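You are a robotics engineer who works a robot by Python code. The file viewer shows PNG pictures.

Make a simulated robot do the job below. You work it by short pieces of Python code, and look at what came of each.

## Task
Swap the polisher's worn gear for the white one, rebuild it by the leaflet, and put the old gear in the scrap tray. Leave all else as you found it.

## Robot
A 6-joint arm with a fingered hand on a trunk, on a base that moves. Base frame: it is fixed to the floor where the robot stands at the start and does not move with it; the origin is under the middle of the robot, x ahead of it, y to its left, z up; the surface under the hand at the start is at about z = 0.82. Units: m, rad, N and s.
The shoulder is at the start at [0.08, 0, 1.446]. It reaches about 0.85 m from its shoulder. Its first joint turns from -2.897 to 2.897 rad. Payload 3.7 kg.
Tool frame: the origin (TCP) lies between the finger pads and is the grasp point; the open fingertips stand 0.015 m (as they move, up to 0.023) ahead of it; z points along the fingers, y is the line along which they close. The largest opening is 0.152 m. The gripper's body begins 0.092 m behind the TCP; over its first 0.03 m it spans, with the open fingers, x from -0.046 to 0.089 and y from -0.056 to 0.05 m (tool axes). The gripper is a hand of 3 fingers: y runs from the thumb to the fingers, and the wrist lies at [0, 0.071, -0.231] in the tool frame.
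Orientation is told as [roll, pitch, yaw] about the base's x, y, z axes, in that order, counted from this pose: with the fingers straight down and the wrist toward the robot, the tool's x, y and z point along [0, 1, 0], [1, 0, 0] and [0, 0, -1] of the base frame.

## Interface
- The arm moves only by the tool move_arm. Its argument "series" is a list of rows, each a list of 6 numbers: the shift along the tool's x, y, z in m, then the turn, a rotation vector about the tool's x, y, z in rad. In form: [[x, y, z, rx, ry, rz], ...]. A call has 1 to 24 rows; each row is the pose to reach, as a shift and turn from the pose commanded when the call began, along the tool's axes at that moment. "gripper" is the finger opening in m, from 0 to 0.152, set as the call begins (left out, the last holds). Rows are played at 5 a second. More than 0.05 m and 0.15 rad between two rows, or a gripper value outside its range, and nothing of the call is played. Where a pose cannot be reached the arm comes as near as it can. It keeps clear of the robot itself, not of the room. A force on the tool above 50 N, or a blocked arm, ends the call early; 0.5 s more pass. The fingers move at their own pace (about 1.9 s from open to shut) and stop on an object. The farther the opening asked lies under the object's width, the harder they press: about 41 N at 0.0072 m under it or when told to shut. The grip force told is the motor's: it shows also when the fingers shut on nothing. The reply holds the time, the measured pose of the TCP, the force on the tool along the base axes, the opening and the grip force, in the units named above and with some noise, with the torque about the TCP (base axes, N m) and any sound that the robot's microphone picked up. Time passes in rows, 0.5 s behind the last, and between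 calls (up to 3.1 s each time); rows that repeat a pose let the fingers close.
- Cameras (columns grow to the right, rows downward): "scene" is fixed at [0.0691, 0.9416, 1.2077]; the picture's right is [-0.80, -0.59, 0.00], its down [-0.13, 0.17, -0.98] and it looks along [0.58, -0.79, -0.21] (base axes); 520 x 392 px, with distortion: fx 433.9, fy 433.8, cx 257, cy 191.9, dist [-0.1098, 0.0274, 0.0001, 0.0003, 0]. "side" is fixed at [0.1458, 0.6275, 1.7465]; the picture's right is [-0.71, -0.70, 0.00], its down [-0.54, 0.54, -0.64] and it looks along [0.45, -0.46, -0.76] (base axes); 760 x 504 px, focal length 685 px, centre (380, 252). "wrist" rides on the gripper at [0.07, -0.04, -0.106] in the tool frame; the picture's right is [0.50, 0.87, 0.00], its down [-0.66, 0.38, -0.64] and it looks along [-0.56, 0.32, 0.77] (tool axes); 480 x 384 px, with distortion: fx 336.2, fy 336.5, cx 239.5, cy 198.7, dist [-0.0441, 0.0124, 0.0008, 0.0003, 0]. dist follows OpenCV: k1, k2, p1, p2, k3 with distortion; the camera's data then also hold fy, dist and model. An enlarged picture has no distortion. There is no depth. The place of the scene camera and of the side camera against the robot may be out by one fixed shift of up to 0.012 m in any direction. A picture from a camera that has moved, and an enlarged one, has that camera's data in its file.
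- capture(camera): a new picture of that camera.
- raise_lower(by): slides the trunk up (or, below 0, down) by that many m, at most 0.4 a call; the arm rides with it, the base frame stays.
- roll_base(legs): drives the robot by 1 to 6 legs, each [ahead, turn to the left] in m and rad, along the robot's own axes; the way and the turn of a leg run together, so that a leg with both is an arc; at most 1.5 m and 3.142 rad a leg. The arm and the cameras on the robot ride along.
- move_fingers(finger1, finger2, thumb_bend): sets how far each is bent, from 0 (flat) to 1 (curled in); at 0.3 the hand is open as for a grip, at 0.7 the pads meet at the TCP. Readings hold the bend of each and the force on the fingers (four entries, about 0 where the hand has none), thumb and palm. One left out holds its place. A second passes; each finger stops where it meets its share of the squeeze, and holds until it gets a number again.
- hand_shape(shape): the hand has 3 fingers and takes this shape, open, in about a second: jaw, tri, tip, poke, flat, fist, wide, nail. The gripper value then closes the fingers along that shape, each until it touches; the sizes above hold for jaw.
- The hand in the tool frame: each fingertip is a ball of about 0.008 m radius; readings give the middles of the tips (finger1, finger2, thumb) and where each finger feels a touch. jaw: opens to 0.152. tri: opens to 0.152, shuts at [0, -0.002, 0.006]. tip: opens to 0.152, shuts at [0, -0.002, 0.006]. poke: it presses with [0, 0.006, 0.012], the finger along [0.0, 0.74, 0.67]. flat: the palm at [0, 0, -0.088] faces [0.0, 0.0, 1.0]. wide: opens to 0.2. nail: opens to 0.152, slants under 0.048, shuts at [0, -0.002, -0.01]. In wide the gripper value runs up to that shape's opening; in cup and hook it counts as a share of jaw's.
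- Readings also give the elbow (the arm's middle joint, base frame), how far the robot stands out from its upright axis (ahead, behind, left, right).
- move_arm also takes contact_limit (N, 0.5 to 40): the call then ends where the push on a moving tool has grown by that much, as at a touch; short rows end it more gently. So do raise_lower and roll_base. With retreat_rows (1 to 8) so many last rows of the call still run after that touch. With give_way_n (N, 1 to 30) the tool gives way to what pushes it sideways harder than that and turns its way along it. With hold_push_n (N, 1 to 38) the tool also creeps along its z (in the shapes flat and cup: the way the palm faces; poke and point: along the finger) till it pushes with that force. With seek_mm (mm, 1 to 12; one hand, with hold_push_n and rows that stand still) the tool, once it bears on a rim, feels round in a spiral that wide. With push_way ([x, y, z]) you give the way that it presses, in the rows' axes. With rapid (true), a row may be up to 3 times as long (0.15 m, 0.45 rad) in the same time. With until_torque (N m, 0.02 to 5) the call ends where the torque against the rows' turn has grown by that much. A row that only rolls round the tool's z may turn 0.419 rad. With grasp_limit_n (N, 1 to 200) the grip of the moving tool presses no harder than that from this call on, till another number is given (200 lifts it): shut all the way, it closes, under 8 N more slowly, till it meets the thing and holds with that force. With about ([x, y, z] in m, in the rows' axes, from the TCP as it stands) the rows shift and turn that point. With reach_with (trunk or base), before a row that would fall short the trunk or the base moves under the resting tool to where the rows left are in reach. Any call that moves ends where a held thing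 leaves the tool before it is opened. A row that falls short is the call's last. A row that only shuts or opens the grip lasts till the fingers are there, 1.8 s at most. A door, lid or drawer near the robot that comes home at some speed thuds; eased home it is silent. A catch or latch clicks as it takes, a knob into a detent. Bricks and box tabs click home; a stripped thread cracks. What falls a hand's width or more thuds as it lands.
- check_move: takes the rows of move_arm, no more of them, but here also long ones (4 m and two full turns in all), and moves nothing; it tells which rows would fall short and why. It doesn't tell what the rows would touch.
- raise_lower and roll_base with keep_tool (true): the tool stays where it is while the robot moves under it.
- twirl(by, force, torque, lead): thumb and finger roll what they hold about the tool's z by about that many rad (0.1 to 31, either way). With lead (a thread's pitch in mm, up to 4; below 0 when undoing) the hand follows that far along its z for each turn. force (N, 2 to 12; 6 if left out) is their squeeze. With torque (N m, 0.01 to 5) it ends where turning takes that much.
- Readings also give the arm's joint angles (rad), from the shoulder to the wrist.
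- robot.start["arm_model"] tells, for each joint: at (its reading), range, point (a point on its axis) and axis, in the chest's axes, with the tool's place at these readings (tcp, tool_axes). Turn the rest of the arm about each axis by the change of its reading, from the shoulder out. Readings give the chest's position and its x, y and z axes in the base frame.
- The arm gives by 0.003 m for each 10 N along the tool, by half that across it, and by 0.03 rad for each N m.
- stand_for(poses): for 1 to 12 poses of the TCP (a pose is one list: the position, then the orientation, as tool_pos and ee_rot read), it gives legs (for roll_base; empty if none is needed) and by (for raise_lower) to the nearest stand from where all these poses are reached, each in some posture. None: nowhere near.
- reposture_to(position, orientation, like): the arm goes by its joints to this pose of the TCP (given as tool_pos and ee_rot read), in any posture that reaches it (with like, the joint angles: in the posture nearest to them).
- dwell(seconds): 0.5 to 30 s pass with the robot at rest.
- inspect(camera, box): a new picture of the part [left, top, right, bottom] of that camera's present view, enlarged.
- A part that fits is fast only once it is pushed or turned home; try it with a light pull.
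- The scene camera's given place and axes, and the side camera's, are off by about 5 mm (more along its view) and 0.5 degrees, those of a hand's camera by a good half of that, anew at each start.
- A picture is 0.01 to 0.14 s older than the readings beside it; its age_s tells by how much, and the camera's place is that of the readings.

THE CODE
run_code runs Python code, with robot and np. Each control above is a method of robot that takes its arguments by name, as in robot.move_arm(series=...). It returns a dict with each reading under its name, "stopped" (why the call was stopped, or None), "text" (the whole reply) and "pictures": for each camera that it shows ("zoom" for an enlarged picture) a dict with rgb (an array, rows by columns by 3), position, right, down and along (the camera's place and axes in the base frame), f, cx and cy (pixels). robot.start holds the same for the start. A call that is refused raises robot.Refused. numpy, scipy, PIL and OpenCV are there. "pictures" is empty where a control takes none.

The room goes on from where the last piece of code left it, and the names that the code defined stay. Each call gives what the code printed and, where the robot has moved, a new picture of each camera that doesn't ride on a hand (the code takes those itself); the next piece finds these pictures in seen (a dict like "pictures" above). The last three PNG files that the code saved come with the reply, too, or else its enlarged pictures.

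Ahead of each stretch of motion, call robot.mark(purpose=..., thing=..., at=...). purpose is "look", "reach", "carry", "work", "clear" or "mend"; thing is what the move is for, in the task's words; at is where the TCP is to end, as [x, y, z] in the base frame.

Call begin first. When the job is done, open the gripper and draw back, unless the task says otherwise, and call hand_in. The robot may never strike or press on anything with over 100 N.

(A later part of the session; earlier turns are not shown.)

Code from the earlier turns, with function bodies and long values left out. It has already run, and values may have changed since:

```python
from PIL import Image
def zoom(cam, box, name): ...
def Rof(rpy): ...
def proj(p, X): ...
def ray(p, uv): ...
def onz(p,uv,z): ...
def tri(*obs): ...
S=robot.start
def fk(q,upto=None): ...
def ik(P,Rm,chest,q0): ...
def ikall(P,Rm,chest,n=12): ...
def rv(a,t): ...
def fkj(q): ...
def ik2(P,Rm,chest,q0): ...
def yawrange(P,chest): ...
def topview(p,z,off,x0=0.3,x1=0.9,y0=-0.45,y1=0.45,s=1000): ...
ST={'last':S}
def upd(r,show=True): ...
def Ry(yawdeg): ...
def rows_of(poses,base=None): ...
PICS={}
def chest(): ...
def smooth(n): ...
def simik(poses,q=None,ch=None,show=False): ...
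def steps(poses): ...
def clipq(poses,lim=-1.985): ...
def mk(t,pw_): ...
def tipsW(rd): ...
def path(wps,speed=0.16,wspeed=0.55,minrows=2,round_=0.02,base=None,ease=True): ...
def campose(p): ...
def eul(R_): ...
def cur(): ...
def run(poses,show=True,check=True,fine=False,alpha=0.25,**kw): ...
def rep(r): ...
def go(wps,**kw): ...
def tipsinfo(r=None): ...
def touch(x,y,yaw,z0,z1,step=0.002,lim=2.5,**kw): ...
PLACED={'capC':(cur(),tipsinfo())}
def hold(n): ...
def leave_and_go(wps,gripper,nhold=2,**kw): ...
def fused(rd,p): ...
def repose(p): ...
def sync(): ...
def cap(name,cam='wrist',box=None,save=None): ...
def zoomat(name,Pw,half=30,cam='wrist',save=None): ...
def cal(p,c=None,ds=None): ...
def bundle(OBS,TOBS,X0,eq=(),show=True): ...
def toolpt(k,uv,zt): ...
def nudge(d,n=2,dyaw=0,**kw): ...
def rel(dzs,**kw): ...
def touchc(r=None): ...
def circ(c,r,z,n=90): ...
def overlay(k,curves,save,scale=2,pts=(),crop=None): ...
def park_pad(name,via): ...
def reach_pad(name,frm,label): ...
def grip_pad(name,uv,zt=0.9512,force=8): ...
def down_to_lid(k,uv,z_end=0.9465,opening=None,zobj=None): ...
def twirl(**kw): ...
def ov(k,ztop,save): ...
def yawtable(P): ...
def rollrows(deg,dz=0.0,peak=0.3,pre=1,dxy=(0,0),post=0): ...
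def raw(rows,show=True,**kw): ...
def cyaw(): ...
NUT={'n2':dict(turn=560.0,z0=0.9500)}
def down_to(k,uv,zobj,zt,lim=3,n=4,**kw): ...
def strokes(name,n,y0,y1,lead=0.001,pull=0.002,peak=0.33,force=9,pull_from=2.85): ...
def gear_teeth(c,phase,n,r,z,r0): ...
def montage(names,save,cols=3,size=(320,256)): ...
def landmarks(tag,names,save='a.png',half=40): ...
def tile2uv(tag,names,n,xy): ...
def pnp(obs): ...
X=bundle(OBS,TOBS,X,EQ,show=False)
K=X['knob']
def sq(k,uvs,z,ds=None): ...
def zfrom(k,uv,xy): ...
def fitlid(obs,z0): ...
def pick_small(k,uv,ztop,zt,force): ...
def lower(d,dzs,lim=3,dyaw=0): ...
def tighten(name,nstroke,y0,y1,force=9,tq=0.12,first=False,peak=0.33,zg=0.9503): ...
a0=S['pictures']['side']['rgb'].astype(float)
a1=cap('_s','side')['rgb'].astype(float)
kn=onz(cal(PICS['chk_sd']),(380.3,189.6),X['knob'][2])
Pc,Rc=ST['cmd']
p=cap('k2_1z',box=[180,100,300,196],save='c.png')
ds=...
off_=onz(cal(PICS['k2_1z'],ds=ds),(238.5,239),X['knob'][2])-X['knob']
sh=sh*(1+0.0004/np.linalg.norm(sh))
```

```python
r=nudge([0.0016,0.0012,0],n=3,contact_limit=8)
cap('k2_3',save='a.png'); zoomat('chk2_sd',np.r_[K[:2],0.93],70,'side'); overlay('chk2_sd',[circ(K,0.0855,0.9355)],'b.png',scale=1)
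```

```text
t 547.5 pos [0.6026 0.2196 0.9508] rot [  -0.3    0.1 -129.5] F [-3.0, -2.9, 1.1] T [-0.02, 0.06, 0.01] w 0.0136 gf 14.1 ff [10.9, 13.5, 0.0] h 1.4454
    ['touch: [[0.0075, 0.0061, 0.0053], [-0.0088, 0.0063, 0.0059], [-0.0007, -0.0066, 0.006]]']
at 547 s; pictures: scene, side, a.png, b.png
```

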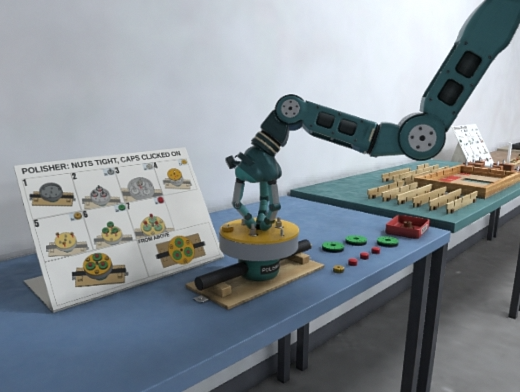

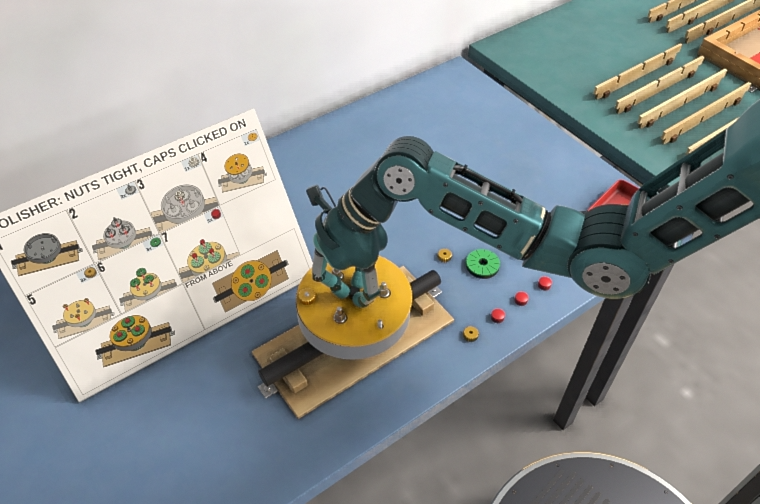

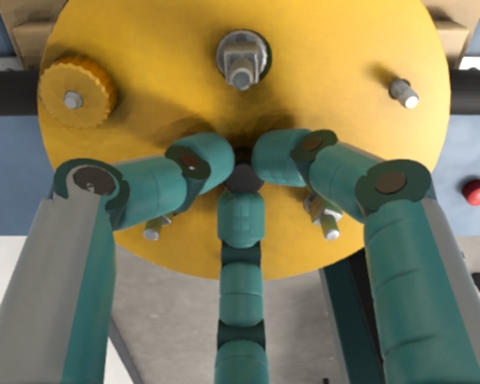

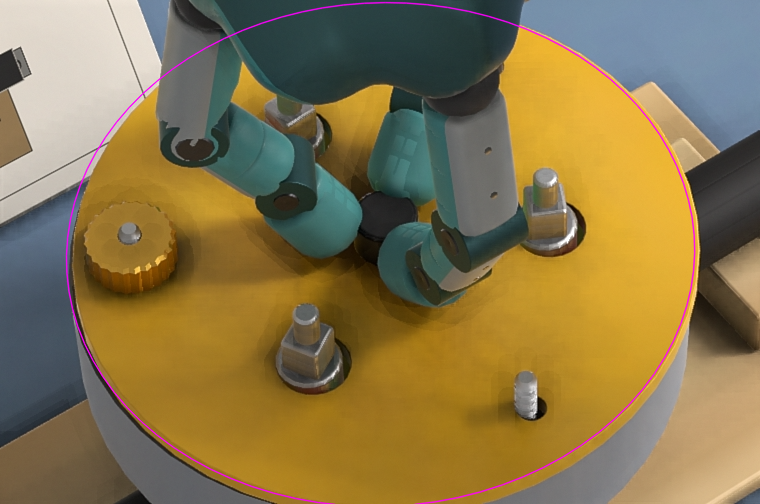

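```python
r=nudge([0.0016,0.0012,0.0003],n=3,contact_limit=5)
zoomat('chk2_sd',np.r_[K[:2],0.93],70,'side'); overlay('chk2_sd',[circ(K,0.0855,0.9355)],'b.png',scale=1)
zoomat('chk2_sc',np.r_[X['n1'][:2],0.94],15,'scene',save='a.png')
```

```text
t 548.2 pos [0.603  0.2199 0.951 ] rot [  -0.3   -0.  -129.5] F [-4.8, -3.7, -0.6] T [-0.05, 0.05, -0.05] w 0.0135 gf 14.5 ff [11.4, 13.8, 0.1] h 1.4453
    ['touch: [[0.0078, 0.0058, 0.005], [-0.0091, 0.0056, 0.0065], [-0.0014, -0.0073, 0.0055]]']
at 548 s; pictures: scene, side, b.png, a.png
```

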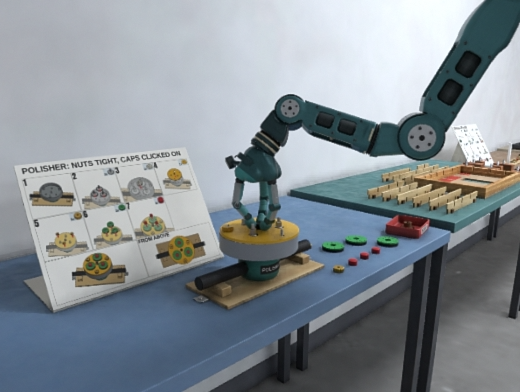

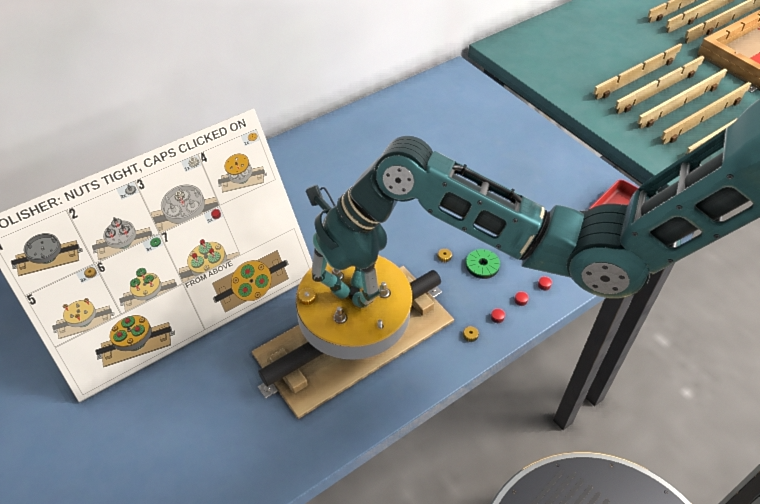

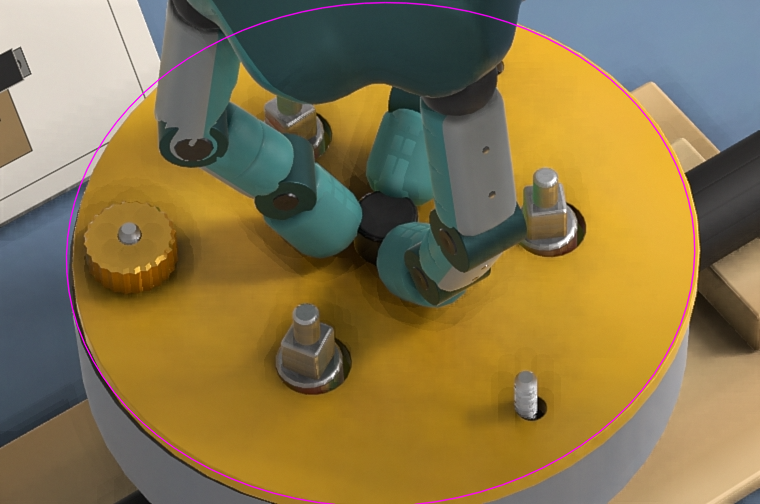

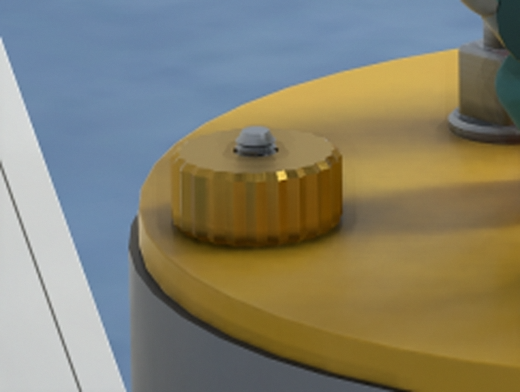

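```python
n=X['n1']
robot.mark(purpose='mend',thing='first nut',at=[n[0],n[1],0.951])
Pc,Rc=ST['cmd']; P1=np.array([0.6008,0.2182,0.9512])
ps=path([((P1[0],P1[1],0.985),-130),((n[0],n[1]+0.0004,0.985),-139),((n[0],n[1]+0.0004,0.9512),-139)],base=(P1,Rc),round_=[0.012,0.012],speed=0.11)
r=run([(P1,Rc)]*2+ps,gripper=0.032)
cap('m1_9zz',box=[201,140,281,204],save='a.png')
print(onz(cal(PICS['m1_9zz']),(240,232),n[2])-cur()[0])
```

```text
t 550.6 pos [0.6447 0.2733 0.9507] rot [   0.1   -0.1 -138.9] F [0.4, 0.9, -0.4] T [-0.02, 0.02, 0.0] w 0.032 gf 0.1 ff [0.1, 0.1, 0.0] h 1.4462
[-0.0004  0.0001 -0.002 ]
at 551 s; pictures: scene, side, a.png
```

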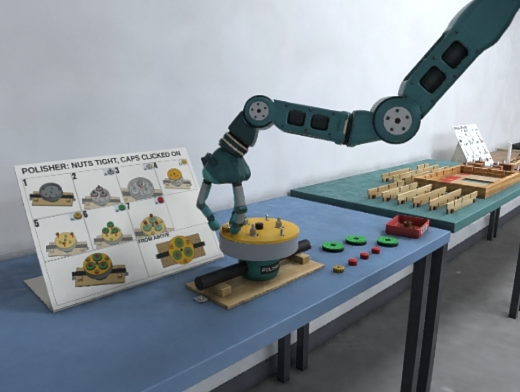

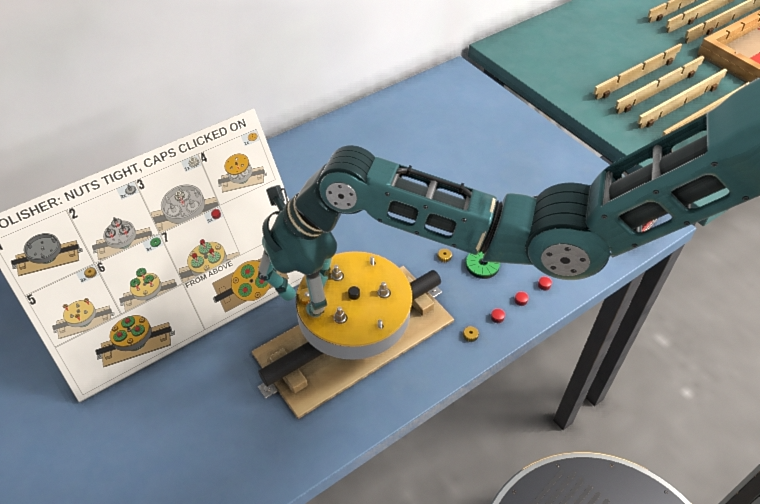

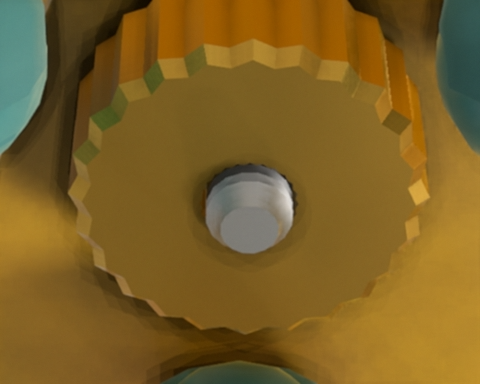

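```python
NUT['n1']=dict(turn=0.0,z0=ST['cmd'][0][2])
r=run(hold(2),gripper=0.0,grasp_limit_n=13)
print(strokes('n1',2,-139,-61,force=13))
cap('m1_10zz',box=[201,140,281,204],save='a.png')
robot.mark(purpose='mend',thing='lid',at=[K[0],K[1],0.951])
Pc,Rc=ST['cmd']
r=leave_and_go([((Pc[0],Pc[1],0.985),-72),((kn[0]+0.0006,kn[1],0.985),-127),((kn[0]+0.0006,kn[1],0.9512),-129.5)],0.029,round_=[0.012,0.012],speed=0.12)
cap('k3_1',save='b.png'); p=cap('k3_1z',box=[180,110,300,206],save='c.png')
```

```text
t 551.9 pos [0.6451 0.2734 0.9511] rot [   0.1    0.1 -138.9] F [1.8, 1.0, 0.7] T [0.01, -0.02, 0.0] w 0.0186 gf 9.7 ff [8.7, 7.7, 0.1] h 1.446
    ['mean force: [1.04, 0.49, 0.02]', 'touch: [[0.0112, 0.0065, 0.0054], [-0.0099, 0.0063, 0.0059], [-0.0002, -0.0114, 0.0054]]']
0 553.8 turns 0.22 z 0.9515 F [-0.3, 0.8, 0.8] Tz -0.02 w 0.0182 gf 9.4 None  
556.5 558.7 turns 0.43 z 0.9492 F [0.8, -0.2, 0.8] Tz -0.05 w 0.0191 gf 9.0 None  
None
t 563.2 pos [0.601  0.2179 0.9515] rot [  -0.    -0.2 -129.3] F [-0.8, -0.3, 0.8] T [0.0, -0.01, -0.01] w 0.0286 gf 0.1 ff [0.0, 0.0, 0.0] h 1.4459
at 563 s; pictures: scene, side, a.png, b.png, c.png
```

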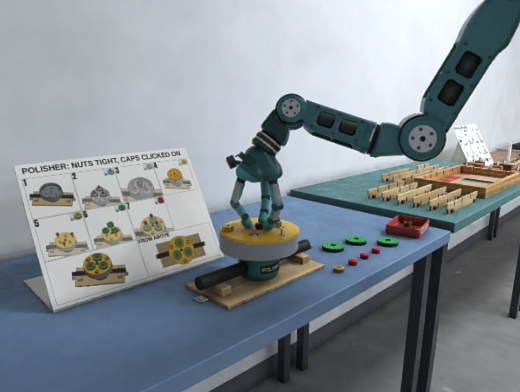

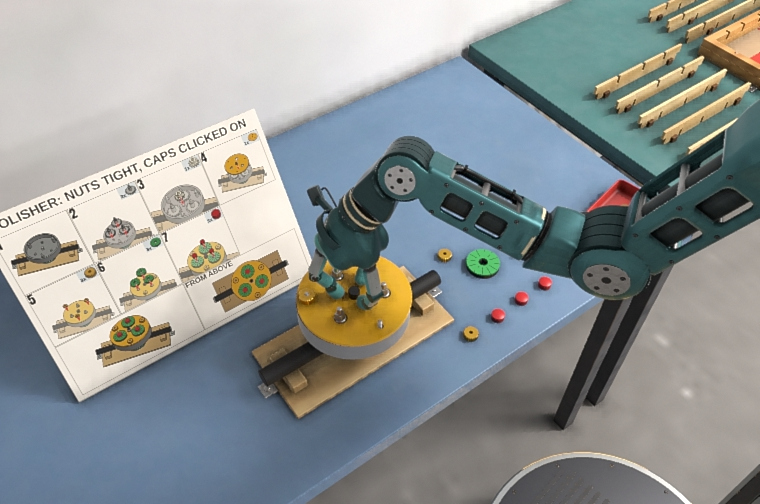

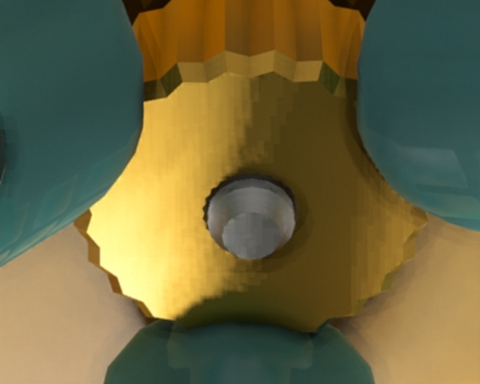

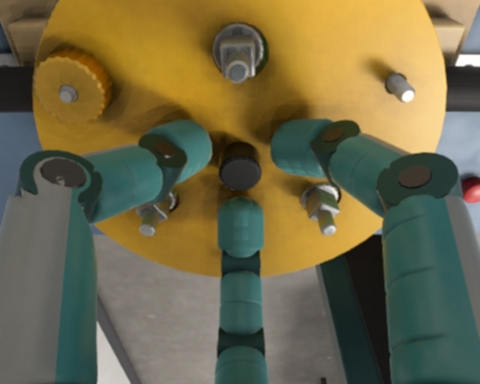

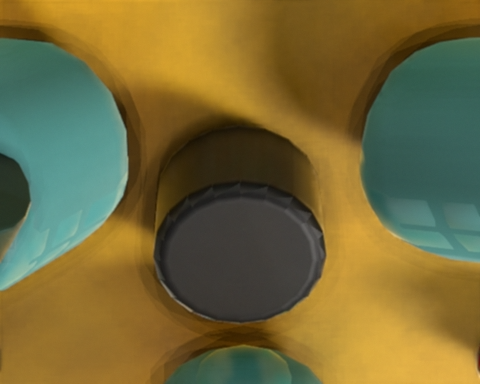

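```python
r=run(hold(3),gripper=0.0,grasp_limit_n=14)
r=nudge([0.0019,0.0015,0.0005],n=3,contact_limit=6)
cap('k3_2',save='a.png'); zoomat('chk3_sd',np.r_[K[:2],0.93],70,'side'); overlay('chk3_sd',[circ(K,0.0855,0.9355)],'b.png',scale=1)
```

```text
t 564.8 pos [0.601  0.2187 0.9508] rot [  -0.1   -0.2 -129.3] F [1.6, 0.5, -0.1] T [0.09, -0.03, 0.0] w 0.0129 gf 14.7 ff [12.4, 11.8, 0.1] h 1.4458
    ['mean force: [0.63, 0.7, 0.34]', 'touch: [[0.0078, 0.0049, 0.0062], [-0.0078, 0.0056, 0.0063], [0.0007, -0.0088, 0.0054]]']
t 566.7 pos [0.6023 0.2195 0.9513] rot [  -0.1   -0.2 -129.3] F [-0.1, -0.3, -1.0] T [-0.01, 0.0, 0.01] w 0.013 gf 13.9 ff [12.5, 12.2, 0.0] h 1.4458
    ['touch: [[0.0073, 0.0053, 0.0058], [-0.0083, 0.0053, 0.0064], [0.0001, -0.0094, 0.0063]]']
at 567 s; pictures: scene, side, a.png, b.png
```

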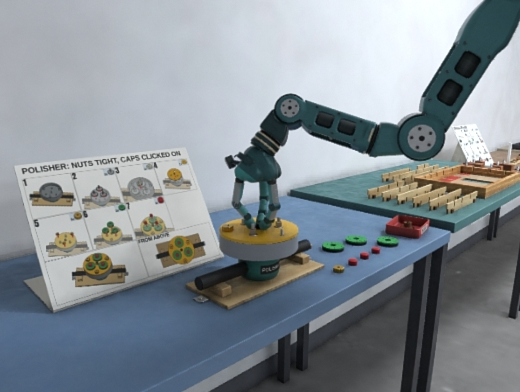

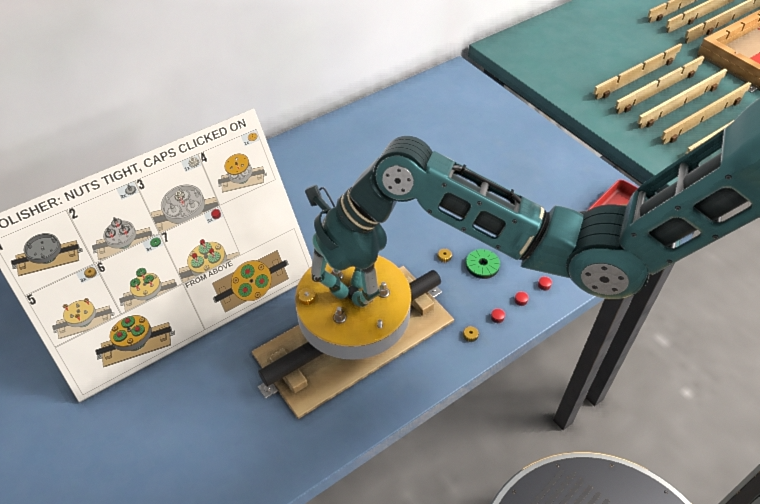

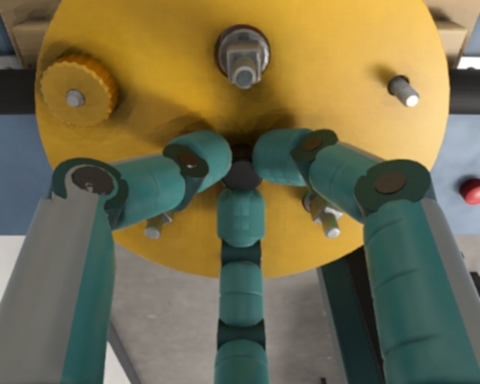

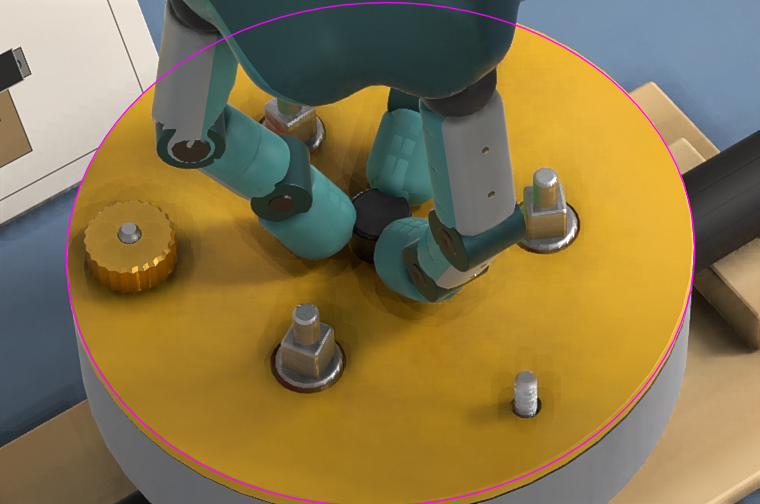

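```python
n=X['n1']
robot.mark(purpose='reach',thing='first nut',at=[n[0],n[1],0.951])
Pc,Rc=cur(); Pc=Pc-[0,0,0.0004]
ps=path([((Pc[0],Pc[1],0.985),-120),((n[0]-0.0002,n[1]+0.0004,0.985),-63),((n[0]-0.0002,n[1]+0.0004,0.9512),-61)],base=(Pc,Rc),round_=[0.012,0.012],speed=0.11)
r=run([(Pc,Rc)]*2+ps,gripper=0.031)
cap('m1_11zz',box=[201,140,281,204],save='a.png')
print(ST['cmd'][0])
```

```text
t 570.5 pos [0.6443 0.2723 0.9529] rot [  0.2   0.1 -61.2] F [0.1, 0.0, -0.2] T [-0.03, 0.0, -0.01] w 0.0324 gf 0.1 ff [0.0, 0.0, 0.0] h 1.4459
[0.6443 0.2721 0.9516]
at 571 s; pictures: scene, side, a.png
```

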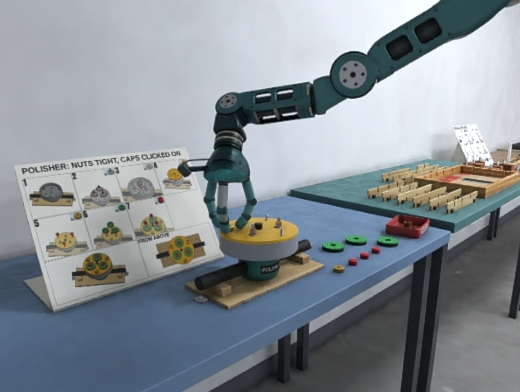

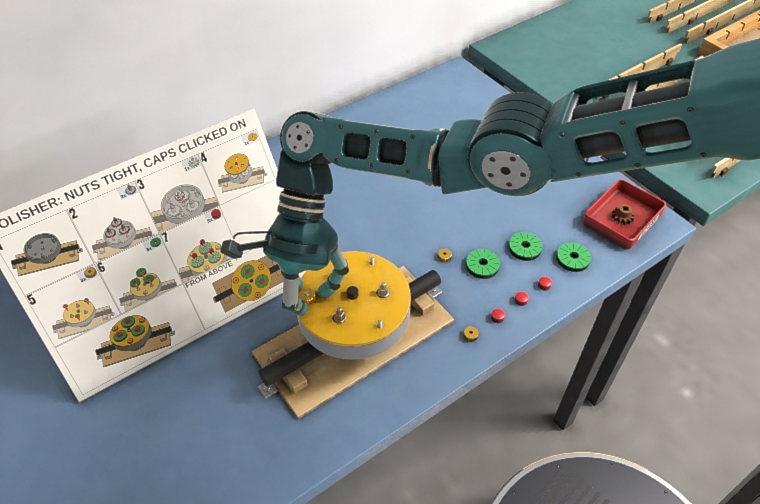

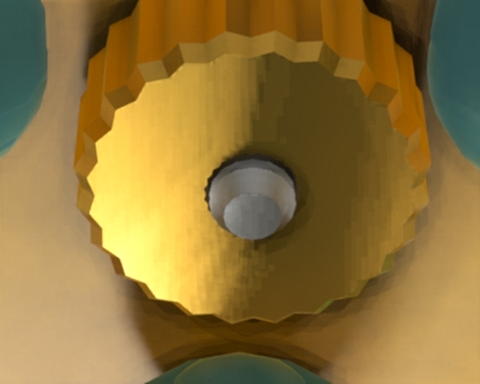

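```python
robot.mark(purpose='work',thing='first nut',at=[n[0],n[1],0.9505])
r=nudge([0.0004,-0.0002,-0.0022])
def firm_stroke(y1,force=20,tq=0.15,peak=0.16,tag='fs'):
    r=raw([[0.0]*6]*2,False,gripper=0.0,grasp_limit_n=force)
    print('  grip',r['grip_width'],r['gripper_force'],r['finger forces'],r['touch'],'z',r['tool_pos'][2],r.get('mean force'))
    cap(tag+'a',box=[201,140,281,204]); ys=cyaw()
    r=raw(rollrows(y1-ys,dz=-0.0002,peak=peak,pre=0),False,until_torque=tq)
    print('  turn',round(ys),round(np.degrees(r['ee_rot'][2])),'T',r['wrist_torque'],'F',r['contact_force'],r['gripper_force'],r['finger forces'],r['touch'],'z',r['tool_pos'][2],r.get('heard'),r['stopped'])
    cap(tag+'b',box=[201,140,281,204])
    return r
r=firm_stroke(-139,force=14,tq=0.12,peak=0.25,tag='f1')
if not r['stopped']:
    raw(rollrows(-61-cyaw(),dz=0.0002,peak=0.41),False,gripper=0.030)
    r=firm_stroke(-139,force=20,tq=0.15,peak=0.2,tag='f2')
montage(['f1a','f1b','f2a','f2b'],'a.png',cols=2,size=(480,384))
zoomat('chk3_sd',np.r_[K[:2],0.93],70,'side'); overlay('chk3_sd',[circ(K,0.0855,0.9355)],'b.png',scale=1)
```

```text
t 571.2 pos [0.644  0.2718 0.9508] rot [  0.2   0.1 -61.3] F [0.2, -0.1, -1.4] T [0.03, -0.01, 0.01] w 0.0324 gf 0.0 ff [0.0, 0.0, 0.1] h 1.4459
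  grip 0.0219 14.0 [9.6, 9.9, 0.1, 0.1, 10.9, 0.0] [[0.0103, 0.0065, 0.0045], [-0.0098, 0.0051, 0.0064], [0.0009, -0.0118, 0.0047]] z 0.951 [-0.31, 0.28, 0.23]
  turn -61 -139 T [-0.04, -0.03, 0.04] F [-0.2, -0.4, 0.0] 12.6 [9.1, 9.5, 0.1, 0.0, 9.6, 0.0] [[0.0097, 0.0069, 0.0053], [-0.0096, 0.0054, 0.0055], [0.0003, -0.0125, 0.0067]] z 0.9498 None None
  grip 0.0213 20.0 [19.7, 16.8, 0.0, 0.1, 18.3, 0.0] [[0.011, 0.0059, 0.0072], [-0.0094, 0.0056, 0.0052], [-0.0011, -0.0124, 0.005]] z 0.949 [0.57, 0.27, 0.74]
  turn -61 -139 T [0.02, 0.02, -0.03] F [-0.5, 0.1, -0.4] 19.8 [16.4, 16.3, 0.0, 0.0, 15.1, 0.1] [[0.0099, 0.0065, 0.005], [-0.0105, 0.0057, 0.0055], [-0.0012, -0.0128, 0.0036]] z 0.9489 None None
at 582 s; pictures: scene, side, a.png, b.png
```

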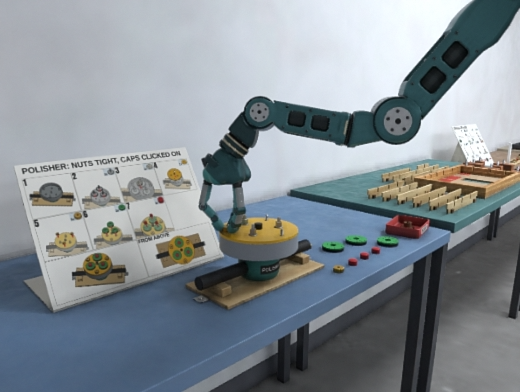

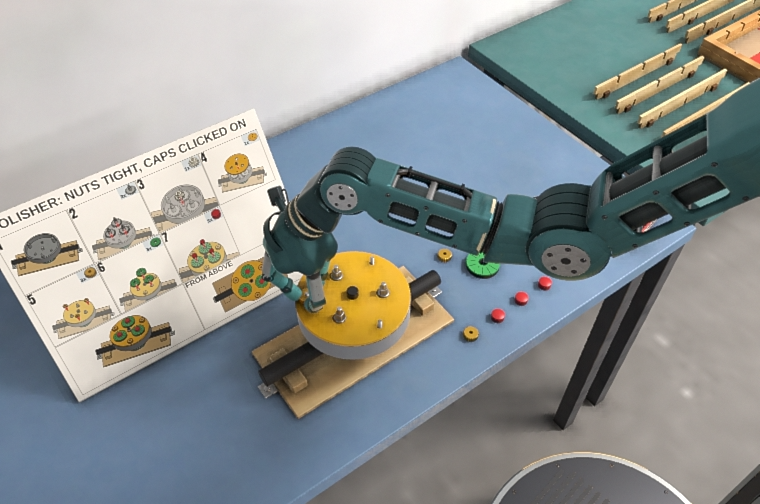

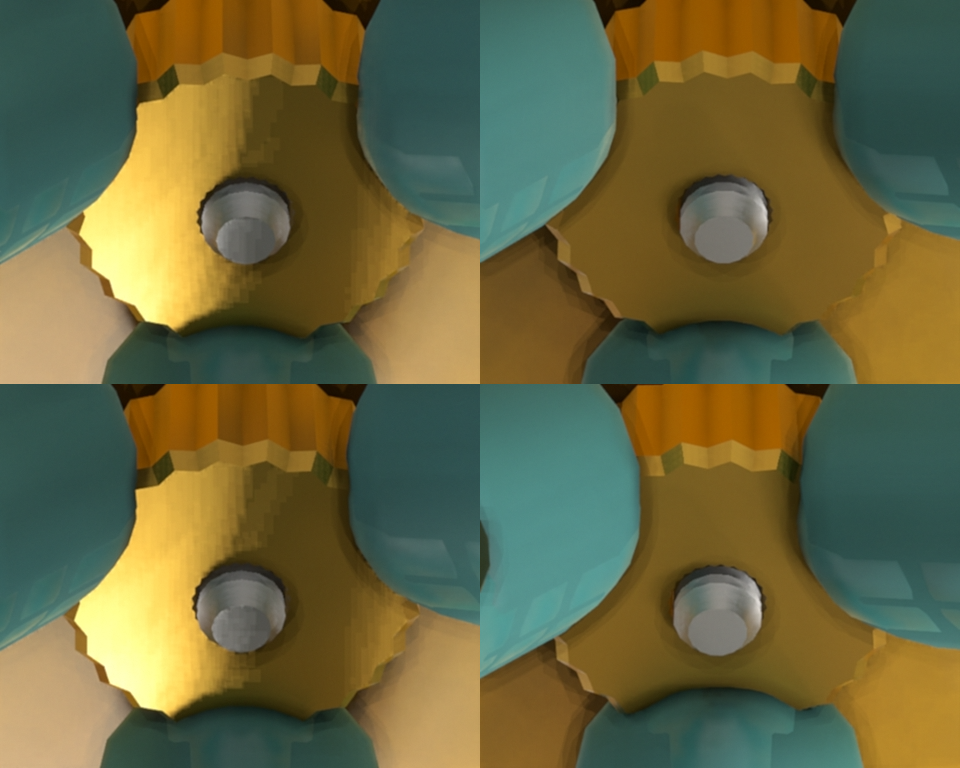

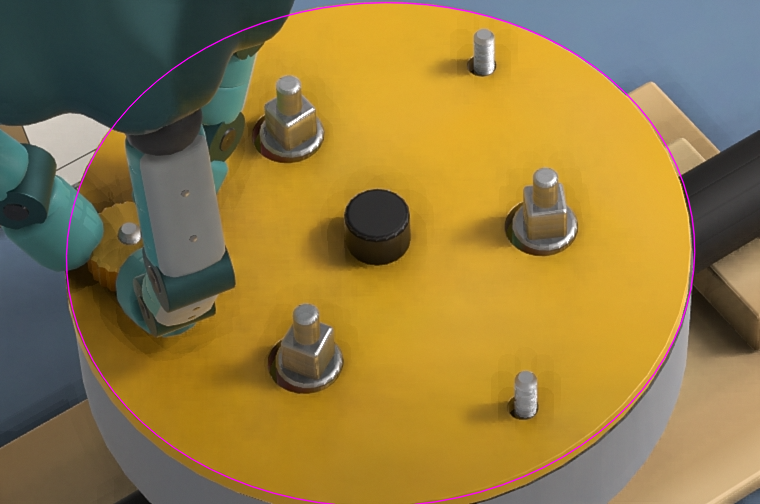

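```python
raw(rollrows(-61-cyaw(),dz=0.0002,peak=0.41),False,gripper=0.030)
r=firm_stroke(-139,force=18,tq=0.15,peak=0.16,tag='f3')
montage(['f3a','f3b'],'a.png',cols=2,size=(480,384))
zoomat('chk3_sd',np.r_[K[:2],0.93],70,'side'); overlay('chk3_sd',[circ(K,0.0855,0.9355)],'b.png',scale=1)
```

```text
grip 0.0217 17.9 [14.7, 14.9, 0.1, 0.0, 16.2, 0.1] [[0.011, 0.007, 0.0041], [-0.0099, 0.0048, 0.0054], [0.0006, -0.0115, 0.0043]] z 0.9504 [-0.33, 0.25, 0.15]
  turn -61 -130 T [-0.02, 0.03, -0.15] F [-3.1, -1.2, 1.9] 17.9 [14.6, 15.4, 0.0, 0.0, 10.8, 0.0] [[0.0107, 0.0031, 0.0121], [-0.0093, 0.0059, 0.0117], [-0.0023, -0.0118, 0.0116]] z 0.9566 None stopped in row 12: the torque grew by the amount asked; the commanded pose is now the measured one
at 589 s; pictures: scene, side, a.png, b.png
```

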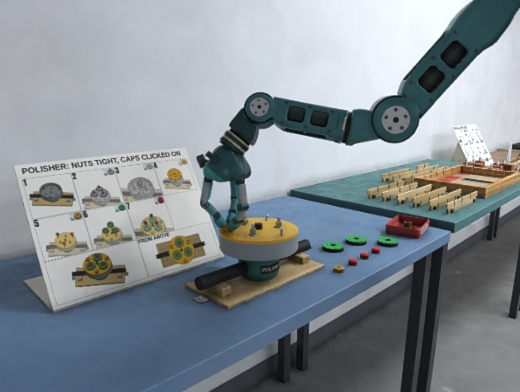

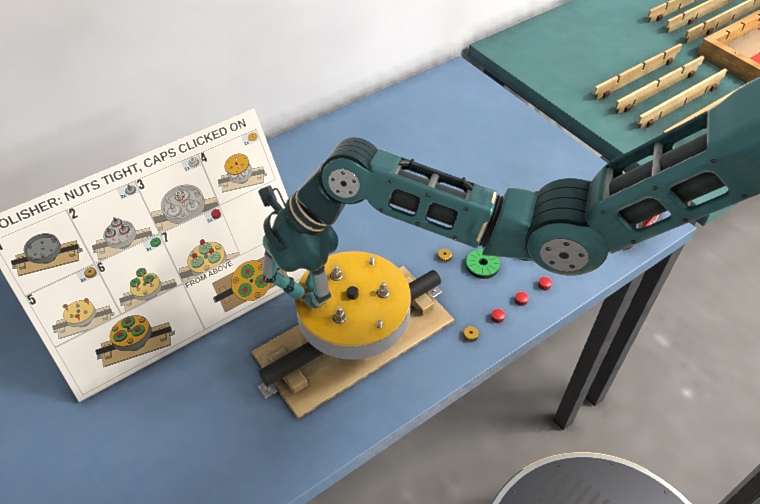

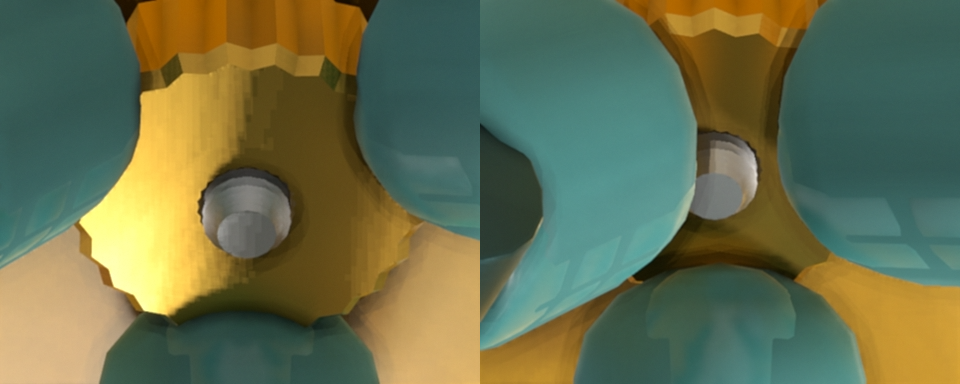

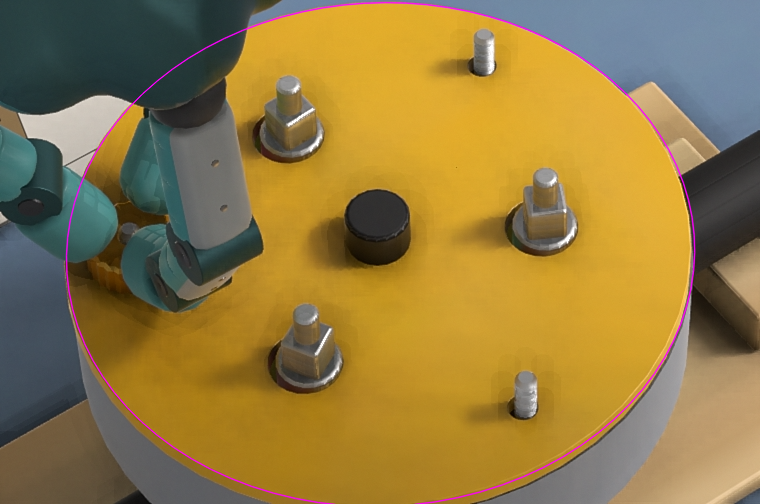

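```python
x,y=PLACED['n2'][1][3][:2]; print(x,y)
c_=onz(cal(PICS['chk_sd']),(693.5,60.3),0.8315); print(c_)
x,y=c_[:2]
robot.mark(purpose='reach',thing='second nut',at=[x,y,0.835])
Pc,Rc=ST['cmd']
ps=path([((Pc[0],Pc[1],0.992),-130),((x+0.005,y+0.03,0.99),-129),((x,y,0.90),-129),((x,y,0.85),-129)],base=(Pc,Rc),round_=[0.015,0.05,0.03],speed=0.17)
r=run([(Pc,Rc)]*2+ps,gripper=0.033)
p=cap('m2_1z',box=[180,100,300,196],save='b.png'); print(proj(cal(p),np.array([x,y,0.8315])))
zoomat('chk4_sc',np.r_[X['n1'][:2],0.94],15,'scene',save='a.png')
```

```text
0.6112833340826835 -0.008861965603026139
[ 0.6127 -0.0109  0.8315]
t 593.8 pos [ 0.6146 -0.0113  0.8482] rot [  -0.2    0.  -128.4] F [-0.4, -0.1, 0.0] T [-0.01, 0.02, -0.01] w 0.0326 gf 0.1 ff [0.1, 0.0, 0.0] h 1.4464
[241.928  247.0678]
at 594 s; pictures: scene, side, b.png, a.png
```

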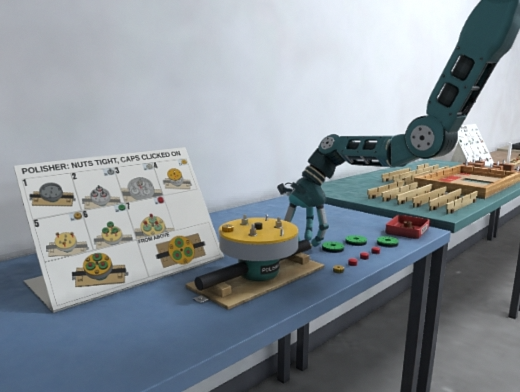

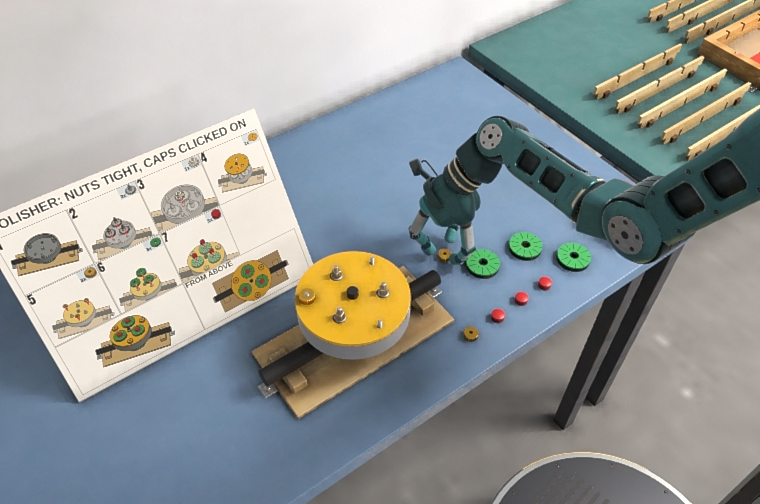

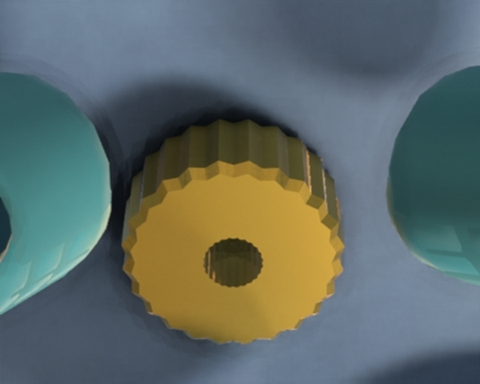

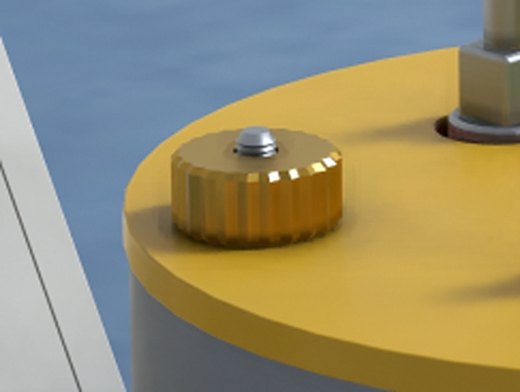

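```python
ztn=pick_small('m2_1z',(233.5,262.5),0.832,0.8353,10); print(ztn)
n=X['n2']
robot.mark(purpose='carry',thing='second nut',at=[n[0],n[1],0.953])
Pc=ST['cmd'][0]
r=go([((Pc[0],Pc[1],0.90),-125),((0.62,0.03,0.98),-100),((n[0],n[1],0.985),-52),((n[0],n[1],0.967),-48)],round_=[0.03,0.04,0.012],speed=0.16)
print(touchc()); cap('m2_3',save='a.png'); cap('m2_3z',box=[201,120,281,204],save='b.png')
p=zoomat('m2_3sc',np.r_[n[:2],0.952],15,'scene',save='c.png'); print(proj(cal(p),n))
```

```text
[-0.0035  0.0016 -0.0129]
t 595.3 pos [ 0.6114 -0.0089  0.8357] rot [  -0.1   -0.  -128.4] F [-0.1, -1.1, 2.6] T [0.0, 0.0, 0.03] w 0.0329 gf 0.0 ff [1.1, 0.7, 0.0] h 1.4464
    ['touch: [[0.0217, 0.0125, 0.016], [-0.0208, 0.0131, 0.0166], -]']
t 597.1 pos [ 0.6114 -0.0098  0.8358] rot [  -0.2    0.  -128.4] F [0.4, -0.3, 3.4] T [0.0, -0.02, -0.02] w 0.0197 gf 10.0 ff [10.5, 10.2, 0.0] h 1.4464
    ['mean force: [0.03, -0.39, 1.56]', 'touch: [[0.0114, 0.0074, 0.007], [-0.011, 0.0062, 0.0069], [0.0013, -0.0129, 0.0066]]']
(array([ 0.0004, -0.0001]), np.float64(0.0181), array([0.0058, 0.0059, 0.0066]), array([ 0.6118, -0.0099,  0.8297])) (array([0.0006, 0.0001]), np.float64(0.0131), array([0.007 , 0.0069, 0.0066]))
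-0.003830719619423273
t 601.3 pos [0.6259 0.1563 0.9652] rot [ -0.1  -0.2 -47.9] F [1.5, 0.0, 0.1] T [-0.03, 0.01, -0.02] w 0.0197 gf 10.6 ff [9.5, 9.0, 0.1] h 1.4464
    ['touch: [[0.0103, 0.0058, 0.0059], [-0.0099, 0.0053, 0.0064], [-0.0002, -0.012, 0.006]]']
(array([ 0.0003, -0.0003]), np.float64(0.0117), array([0.0059, 0.0064, 0.006 ]))
[254.3451 217.5139]
at 601 s; pictures: scene, side, a.png, b.png, c.png
```

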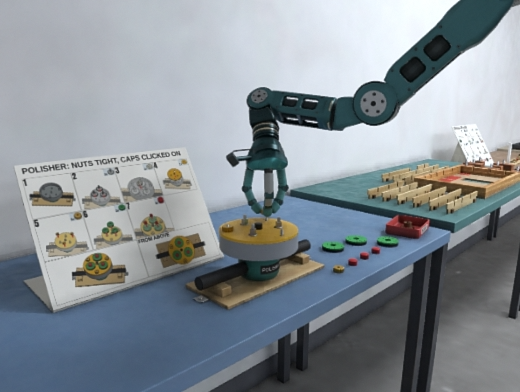

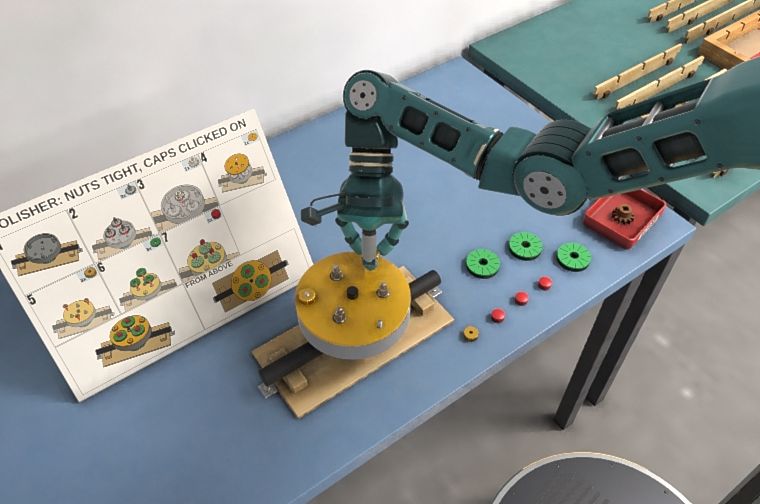

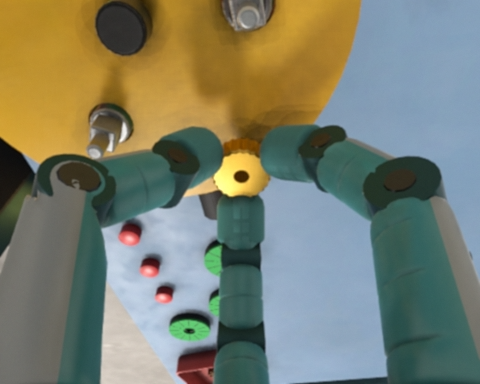

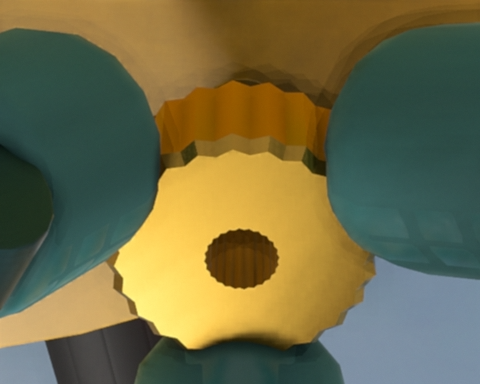

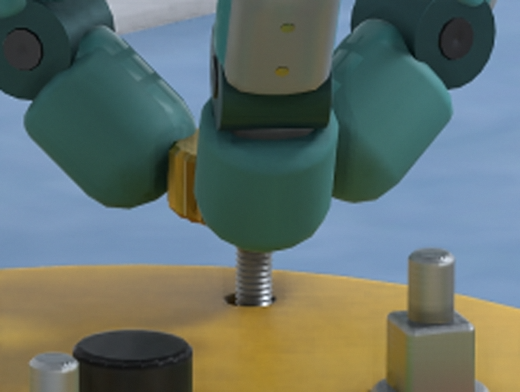

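```python
def ray_plane(kw,uv,ds,ksc,u):
    p=cal(PICS[kw],ds=ds); d=ray(p,uv); q=cal(PICS[ksc]); nrm=np.cross(ray(q,(u,100)),ray(q,(u,300)))
    return p['position']+d*np.dot(q['position']-p['position'],nrm)/np.dot(d,nrm)
def pxmm(k,P): p=cal(PICS[k]); return p['f']/np.dot(P-p['position'],p['along'])/1000
LM=['pinA','pinC']; landmarks('m23',LM,save='a.png')
s_=pxmm('m2_3sc',n); print(s_)
```

```text
pinA pred in tile [159.7 161. ]
pinC pred in tile [161.2 160.3]
6.386610977426104
at 601 s; pictures: a.png
```

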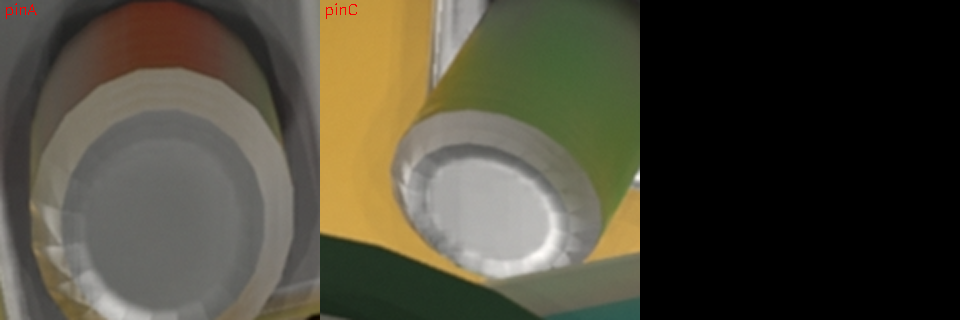

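```python
o=[('m23'+n_,n_,tile2uv('m23',LM,n_,xy)) for n_,xy in dict(pinA=(163,224),pinC=(490,209)).items()]
ds=pnp(o)
Pn=ray_plane('m2_3z',(241.5,259),ds,'m2_3sc',168.5+12.45*s_); print(Pn-n, 'top below TCP',cur()[0][2]+ds[2]-Pn[2])
a_=onz(cal(PICS['m2_3z'],ds=ds),(241.5,259),cur()[0][2]+ds[2]-0.0034); print(a_-n)
d=n[:2]-(Pn+a_)[:2]/2; print(d)
r=lower(d,np.arange(0.0003,0.018,0.0012),lim=3)
cap('m2_4zz',box=[201,140,281,204],save='b.png')
```

```text
ds [ 0.3   1.32 -0.72] res mm [ 0.03  0.03 -0.04 -0.11]
[0.0007 0.0008 0.0117] top below TCP 0.003929216819744008
[0.0008 0.0012 0.0123]
[-0.0007 -0.001 ]
t 604.8 pos [0.6261 0.1557 0.9523] rot [ -0.   -0.2 -47.9] F [0.1, 0.1, 1.5] T [0.02, -0.01, 0.0] w 0.02 gf 9.9 ff [9.3, 9.1, 0.1] h 1.4463
    ['touch: [[0.0102, 0.0061, 0.0058], [-0.0101, 0.0057, 0.0063], [-0.0001, -0.012, 0.0057]]', "stopped in row 15: the force on the tool changed by as much as was asked; the commanded pose now lies on the row's line, as far along as the tool got"]
at 605 s; pictures: scene, side, b.png
```

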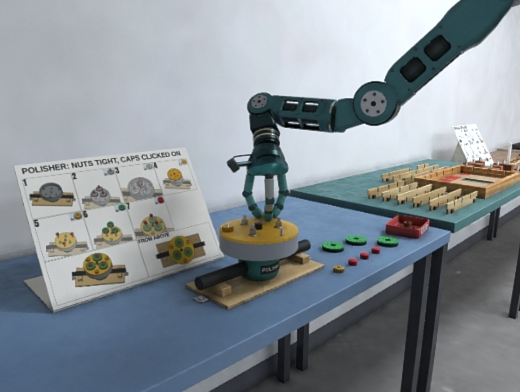

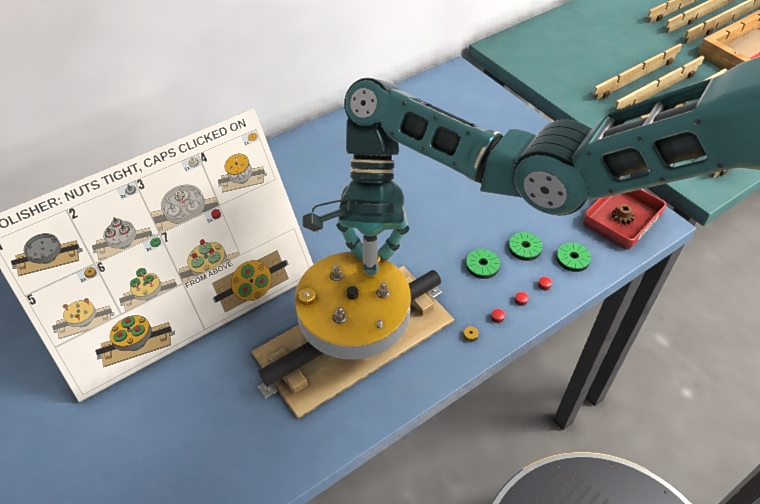

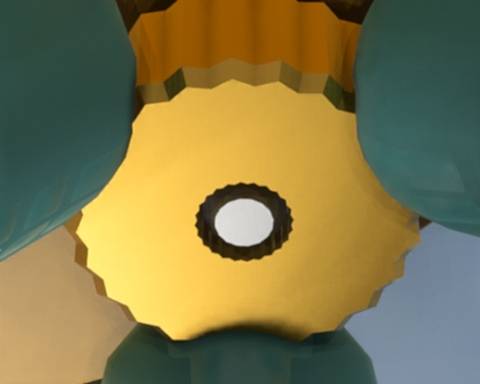

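```python
robot.mark(purpose='work',thing='second nut',at=[n[0],n[1],0.9505])
def rundown(name,nstroke,y0,y1,force=9,zg=0.9507,first=True):
    N=NUT[name]
    for i in range(nstroke):
        r1=dict(clock=0,stopped=None)
        if not(first and i==0):
            zz=max(zg,0.9517-N['turn']/360*0.001)
            r1=raw(rollrows(y0-cyaw(),dz=zz-ST['cmd'][0][2],peak=0.41,pre=1),False,gripper=0.030)
            ys=cyaw(); r=raw(rollrows(y1-ys,dz=-0.0002,peak=0.33,pre=1),False,gripper=0.0,grasp_limit_n=force)
        else:
            ys=cyaw(); r=raw(rollrows(y1-ys,dz=-0.0006,peak=0.25,pre=0),False,until_torque=0.12)
        ye=np.degrees(r['ee_rot'][2]); N['turn']+=ys-ye
        print(r1['clock'],r['clock'],'turns %.2f'%(N['turn']/360),'z',r['tool_pos'][2],'F',r['contact_force'],'Tz',r['wrist_torque'][2],'w',r['grip_width'],'gf',r['gripper_force'],r.get('heard') or '',r['stopped'] or '',r1['stopped'] or '')
        if r['stopped'] or r1['stopped'] or '-' in r.get('touch',['-']) or r['wrist_torque'][2]>0.1: print(r['text']); return 'trouble'
NUT['n2']=dict(turn=0.0)
print(rundown('n2',10,-48,-148))
cap('m2_5zz',box=[201,140,281,204],save='b.png')
```

```text
0 607.5 turns 0.28 z 0.9519 F [-1.4, 1.7, 3.7] Tz 0.01 w 0.0197 gf 10.0   
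610.2 613.1 turns 0.56 z 0.9512 F [-1.3, 0.3, 0.4] Tz 0.03 w 0.0213 gf 6.4   
615.7 618.6 turns 0.83 z 0.9501 F [-2.4, 1.1, 0.9] Tz -0.01 w 0.0213 gf 9.1   
621.5 624.0 turns 1.11 z 0.9493 F [0.3, 1.0, -0.4] Tz 0.04 w 0.0209 gf 8.8   
626.7 629.2 turns 1.39 z 0.9492 F [2.0, 0.9, -0.1] Tz 0.02 w 0.0202 gf 9.2   
632.1 635.0 turns 1.67 z 0.9495 F [0.6, 2.1, 0.5] Tz 0.02 w 0.0224 gf 6.6   
637.7 640.4 turns 1.95 z 0.9514 F [0.7, 1.5, 1.2] Tz 0.02 w 0.02 gf 6.7   
643.3 645.9 turns 2.22 z 0.9489 F [1.4, 2.6, 0.0] Tz 0.02 w 0.0216 gf 9.1   
649.0 652.0 turns 2.50 z 0.9496 F [-2.5, 2.3, 0.7] Tz 0.03 w 0.021 gf 9.0   
654.9 657.3 turns 2.78 z 0.9493 F [-1.0, -0.1, 0.1] Tz 0.05 w 0.0207 gf 8.9   
None
at 657 s; pictures: scene, side, b.png
```

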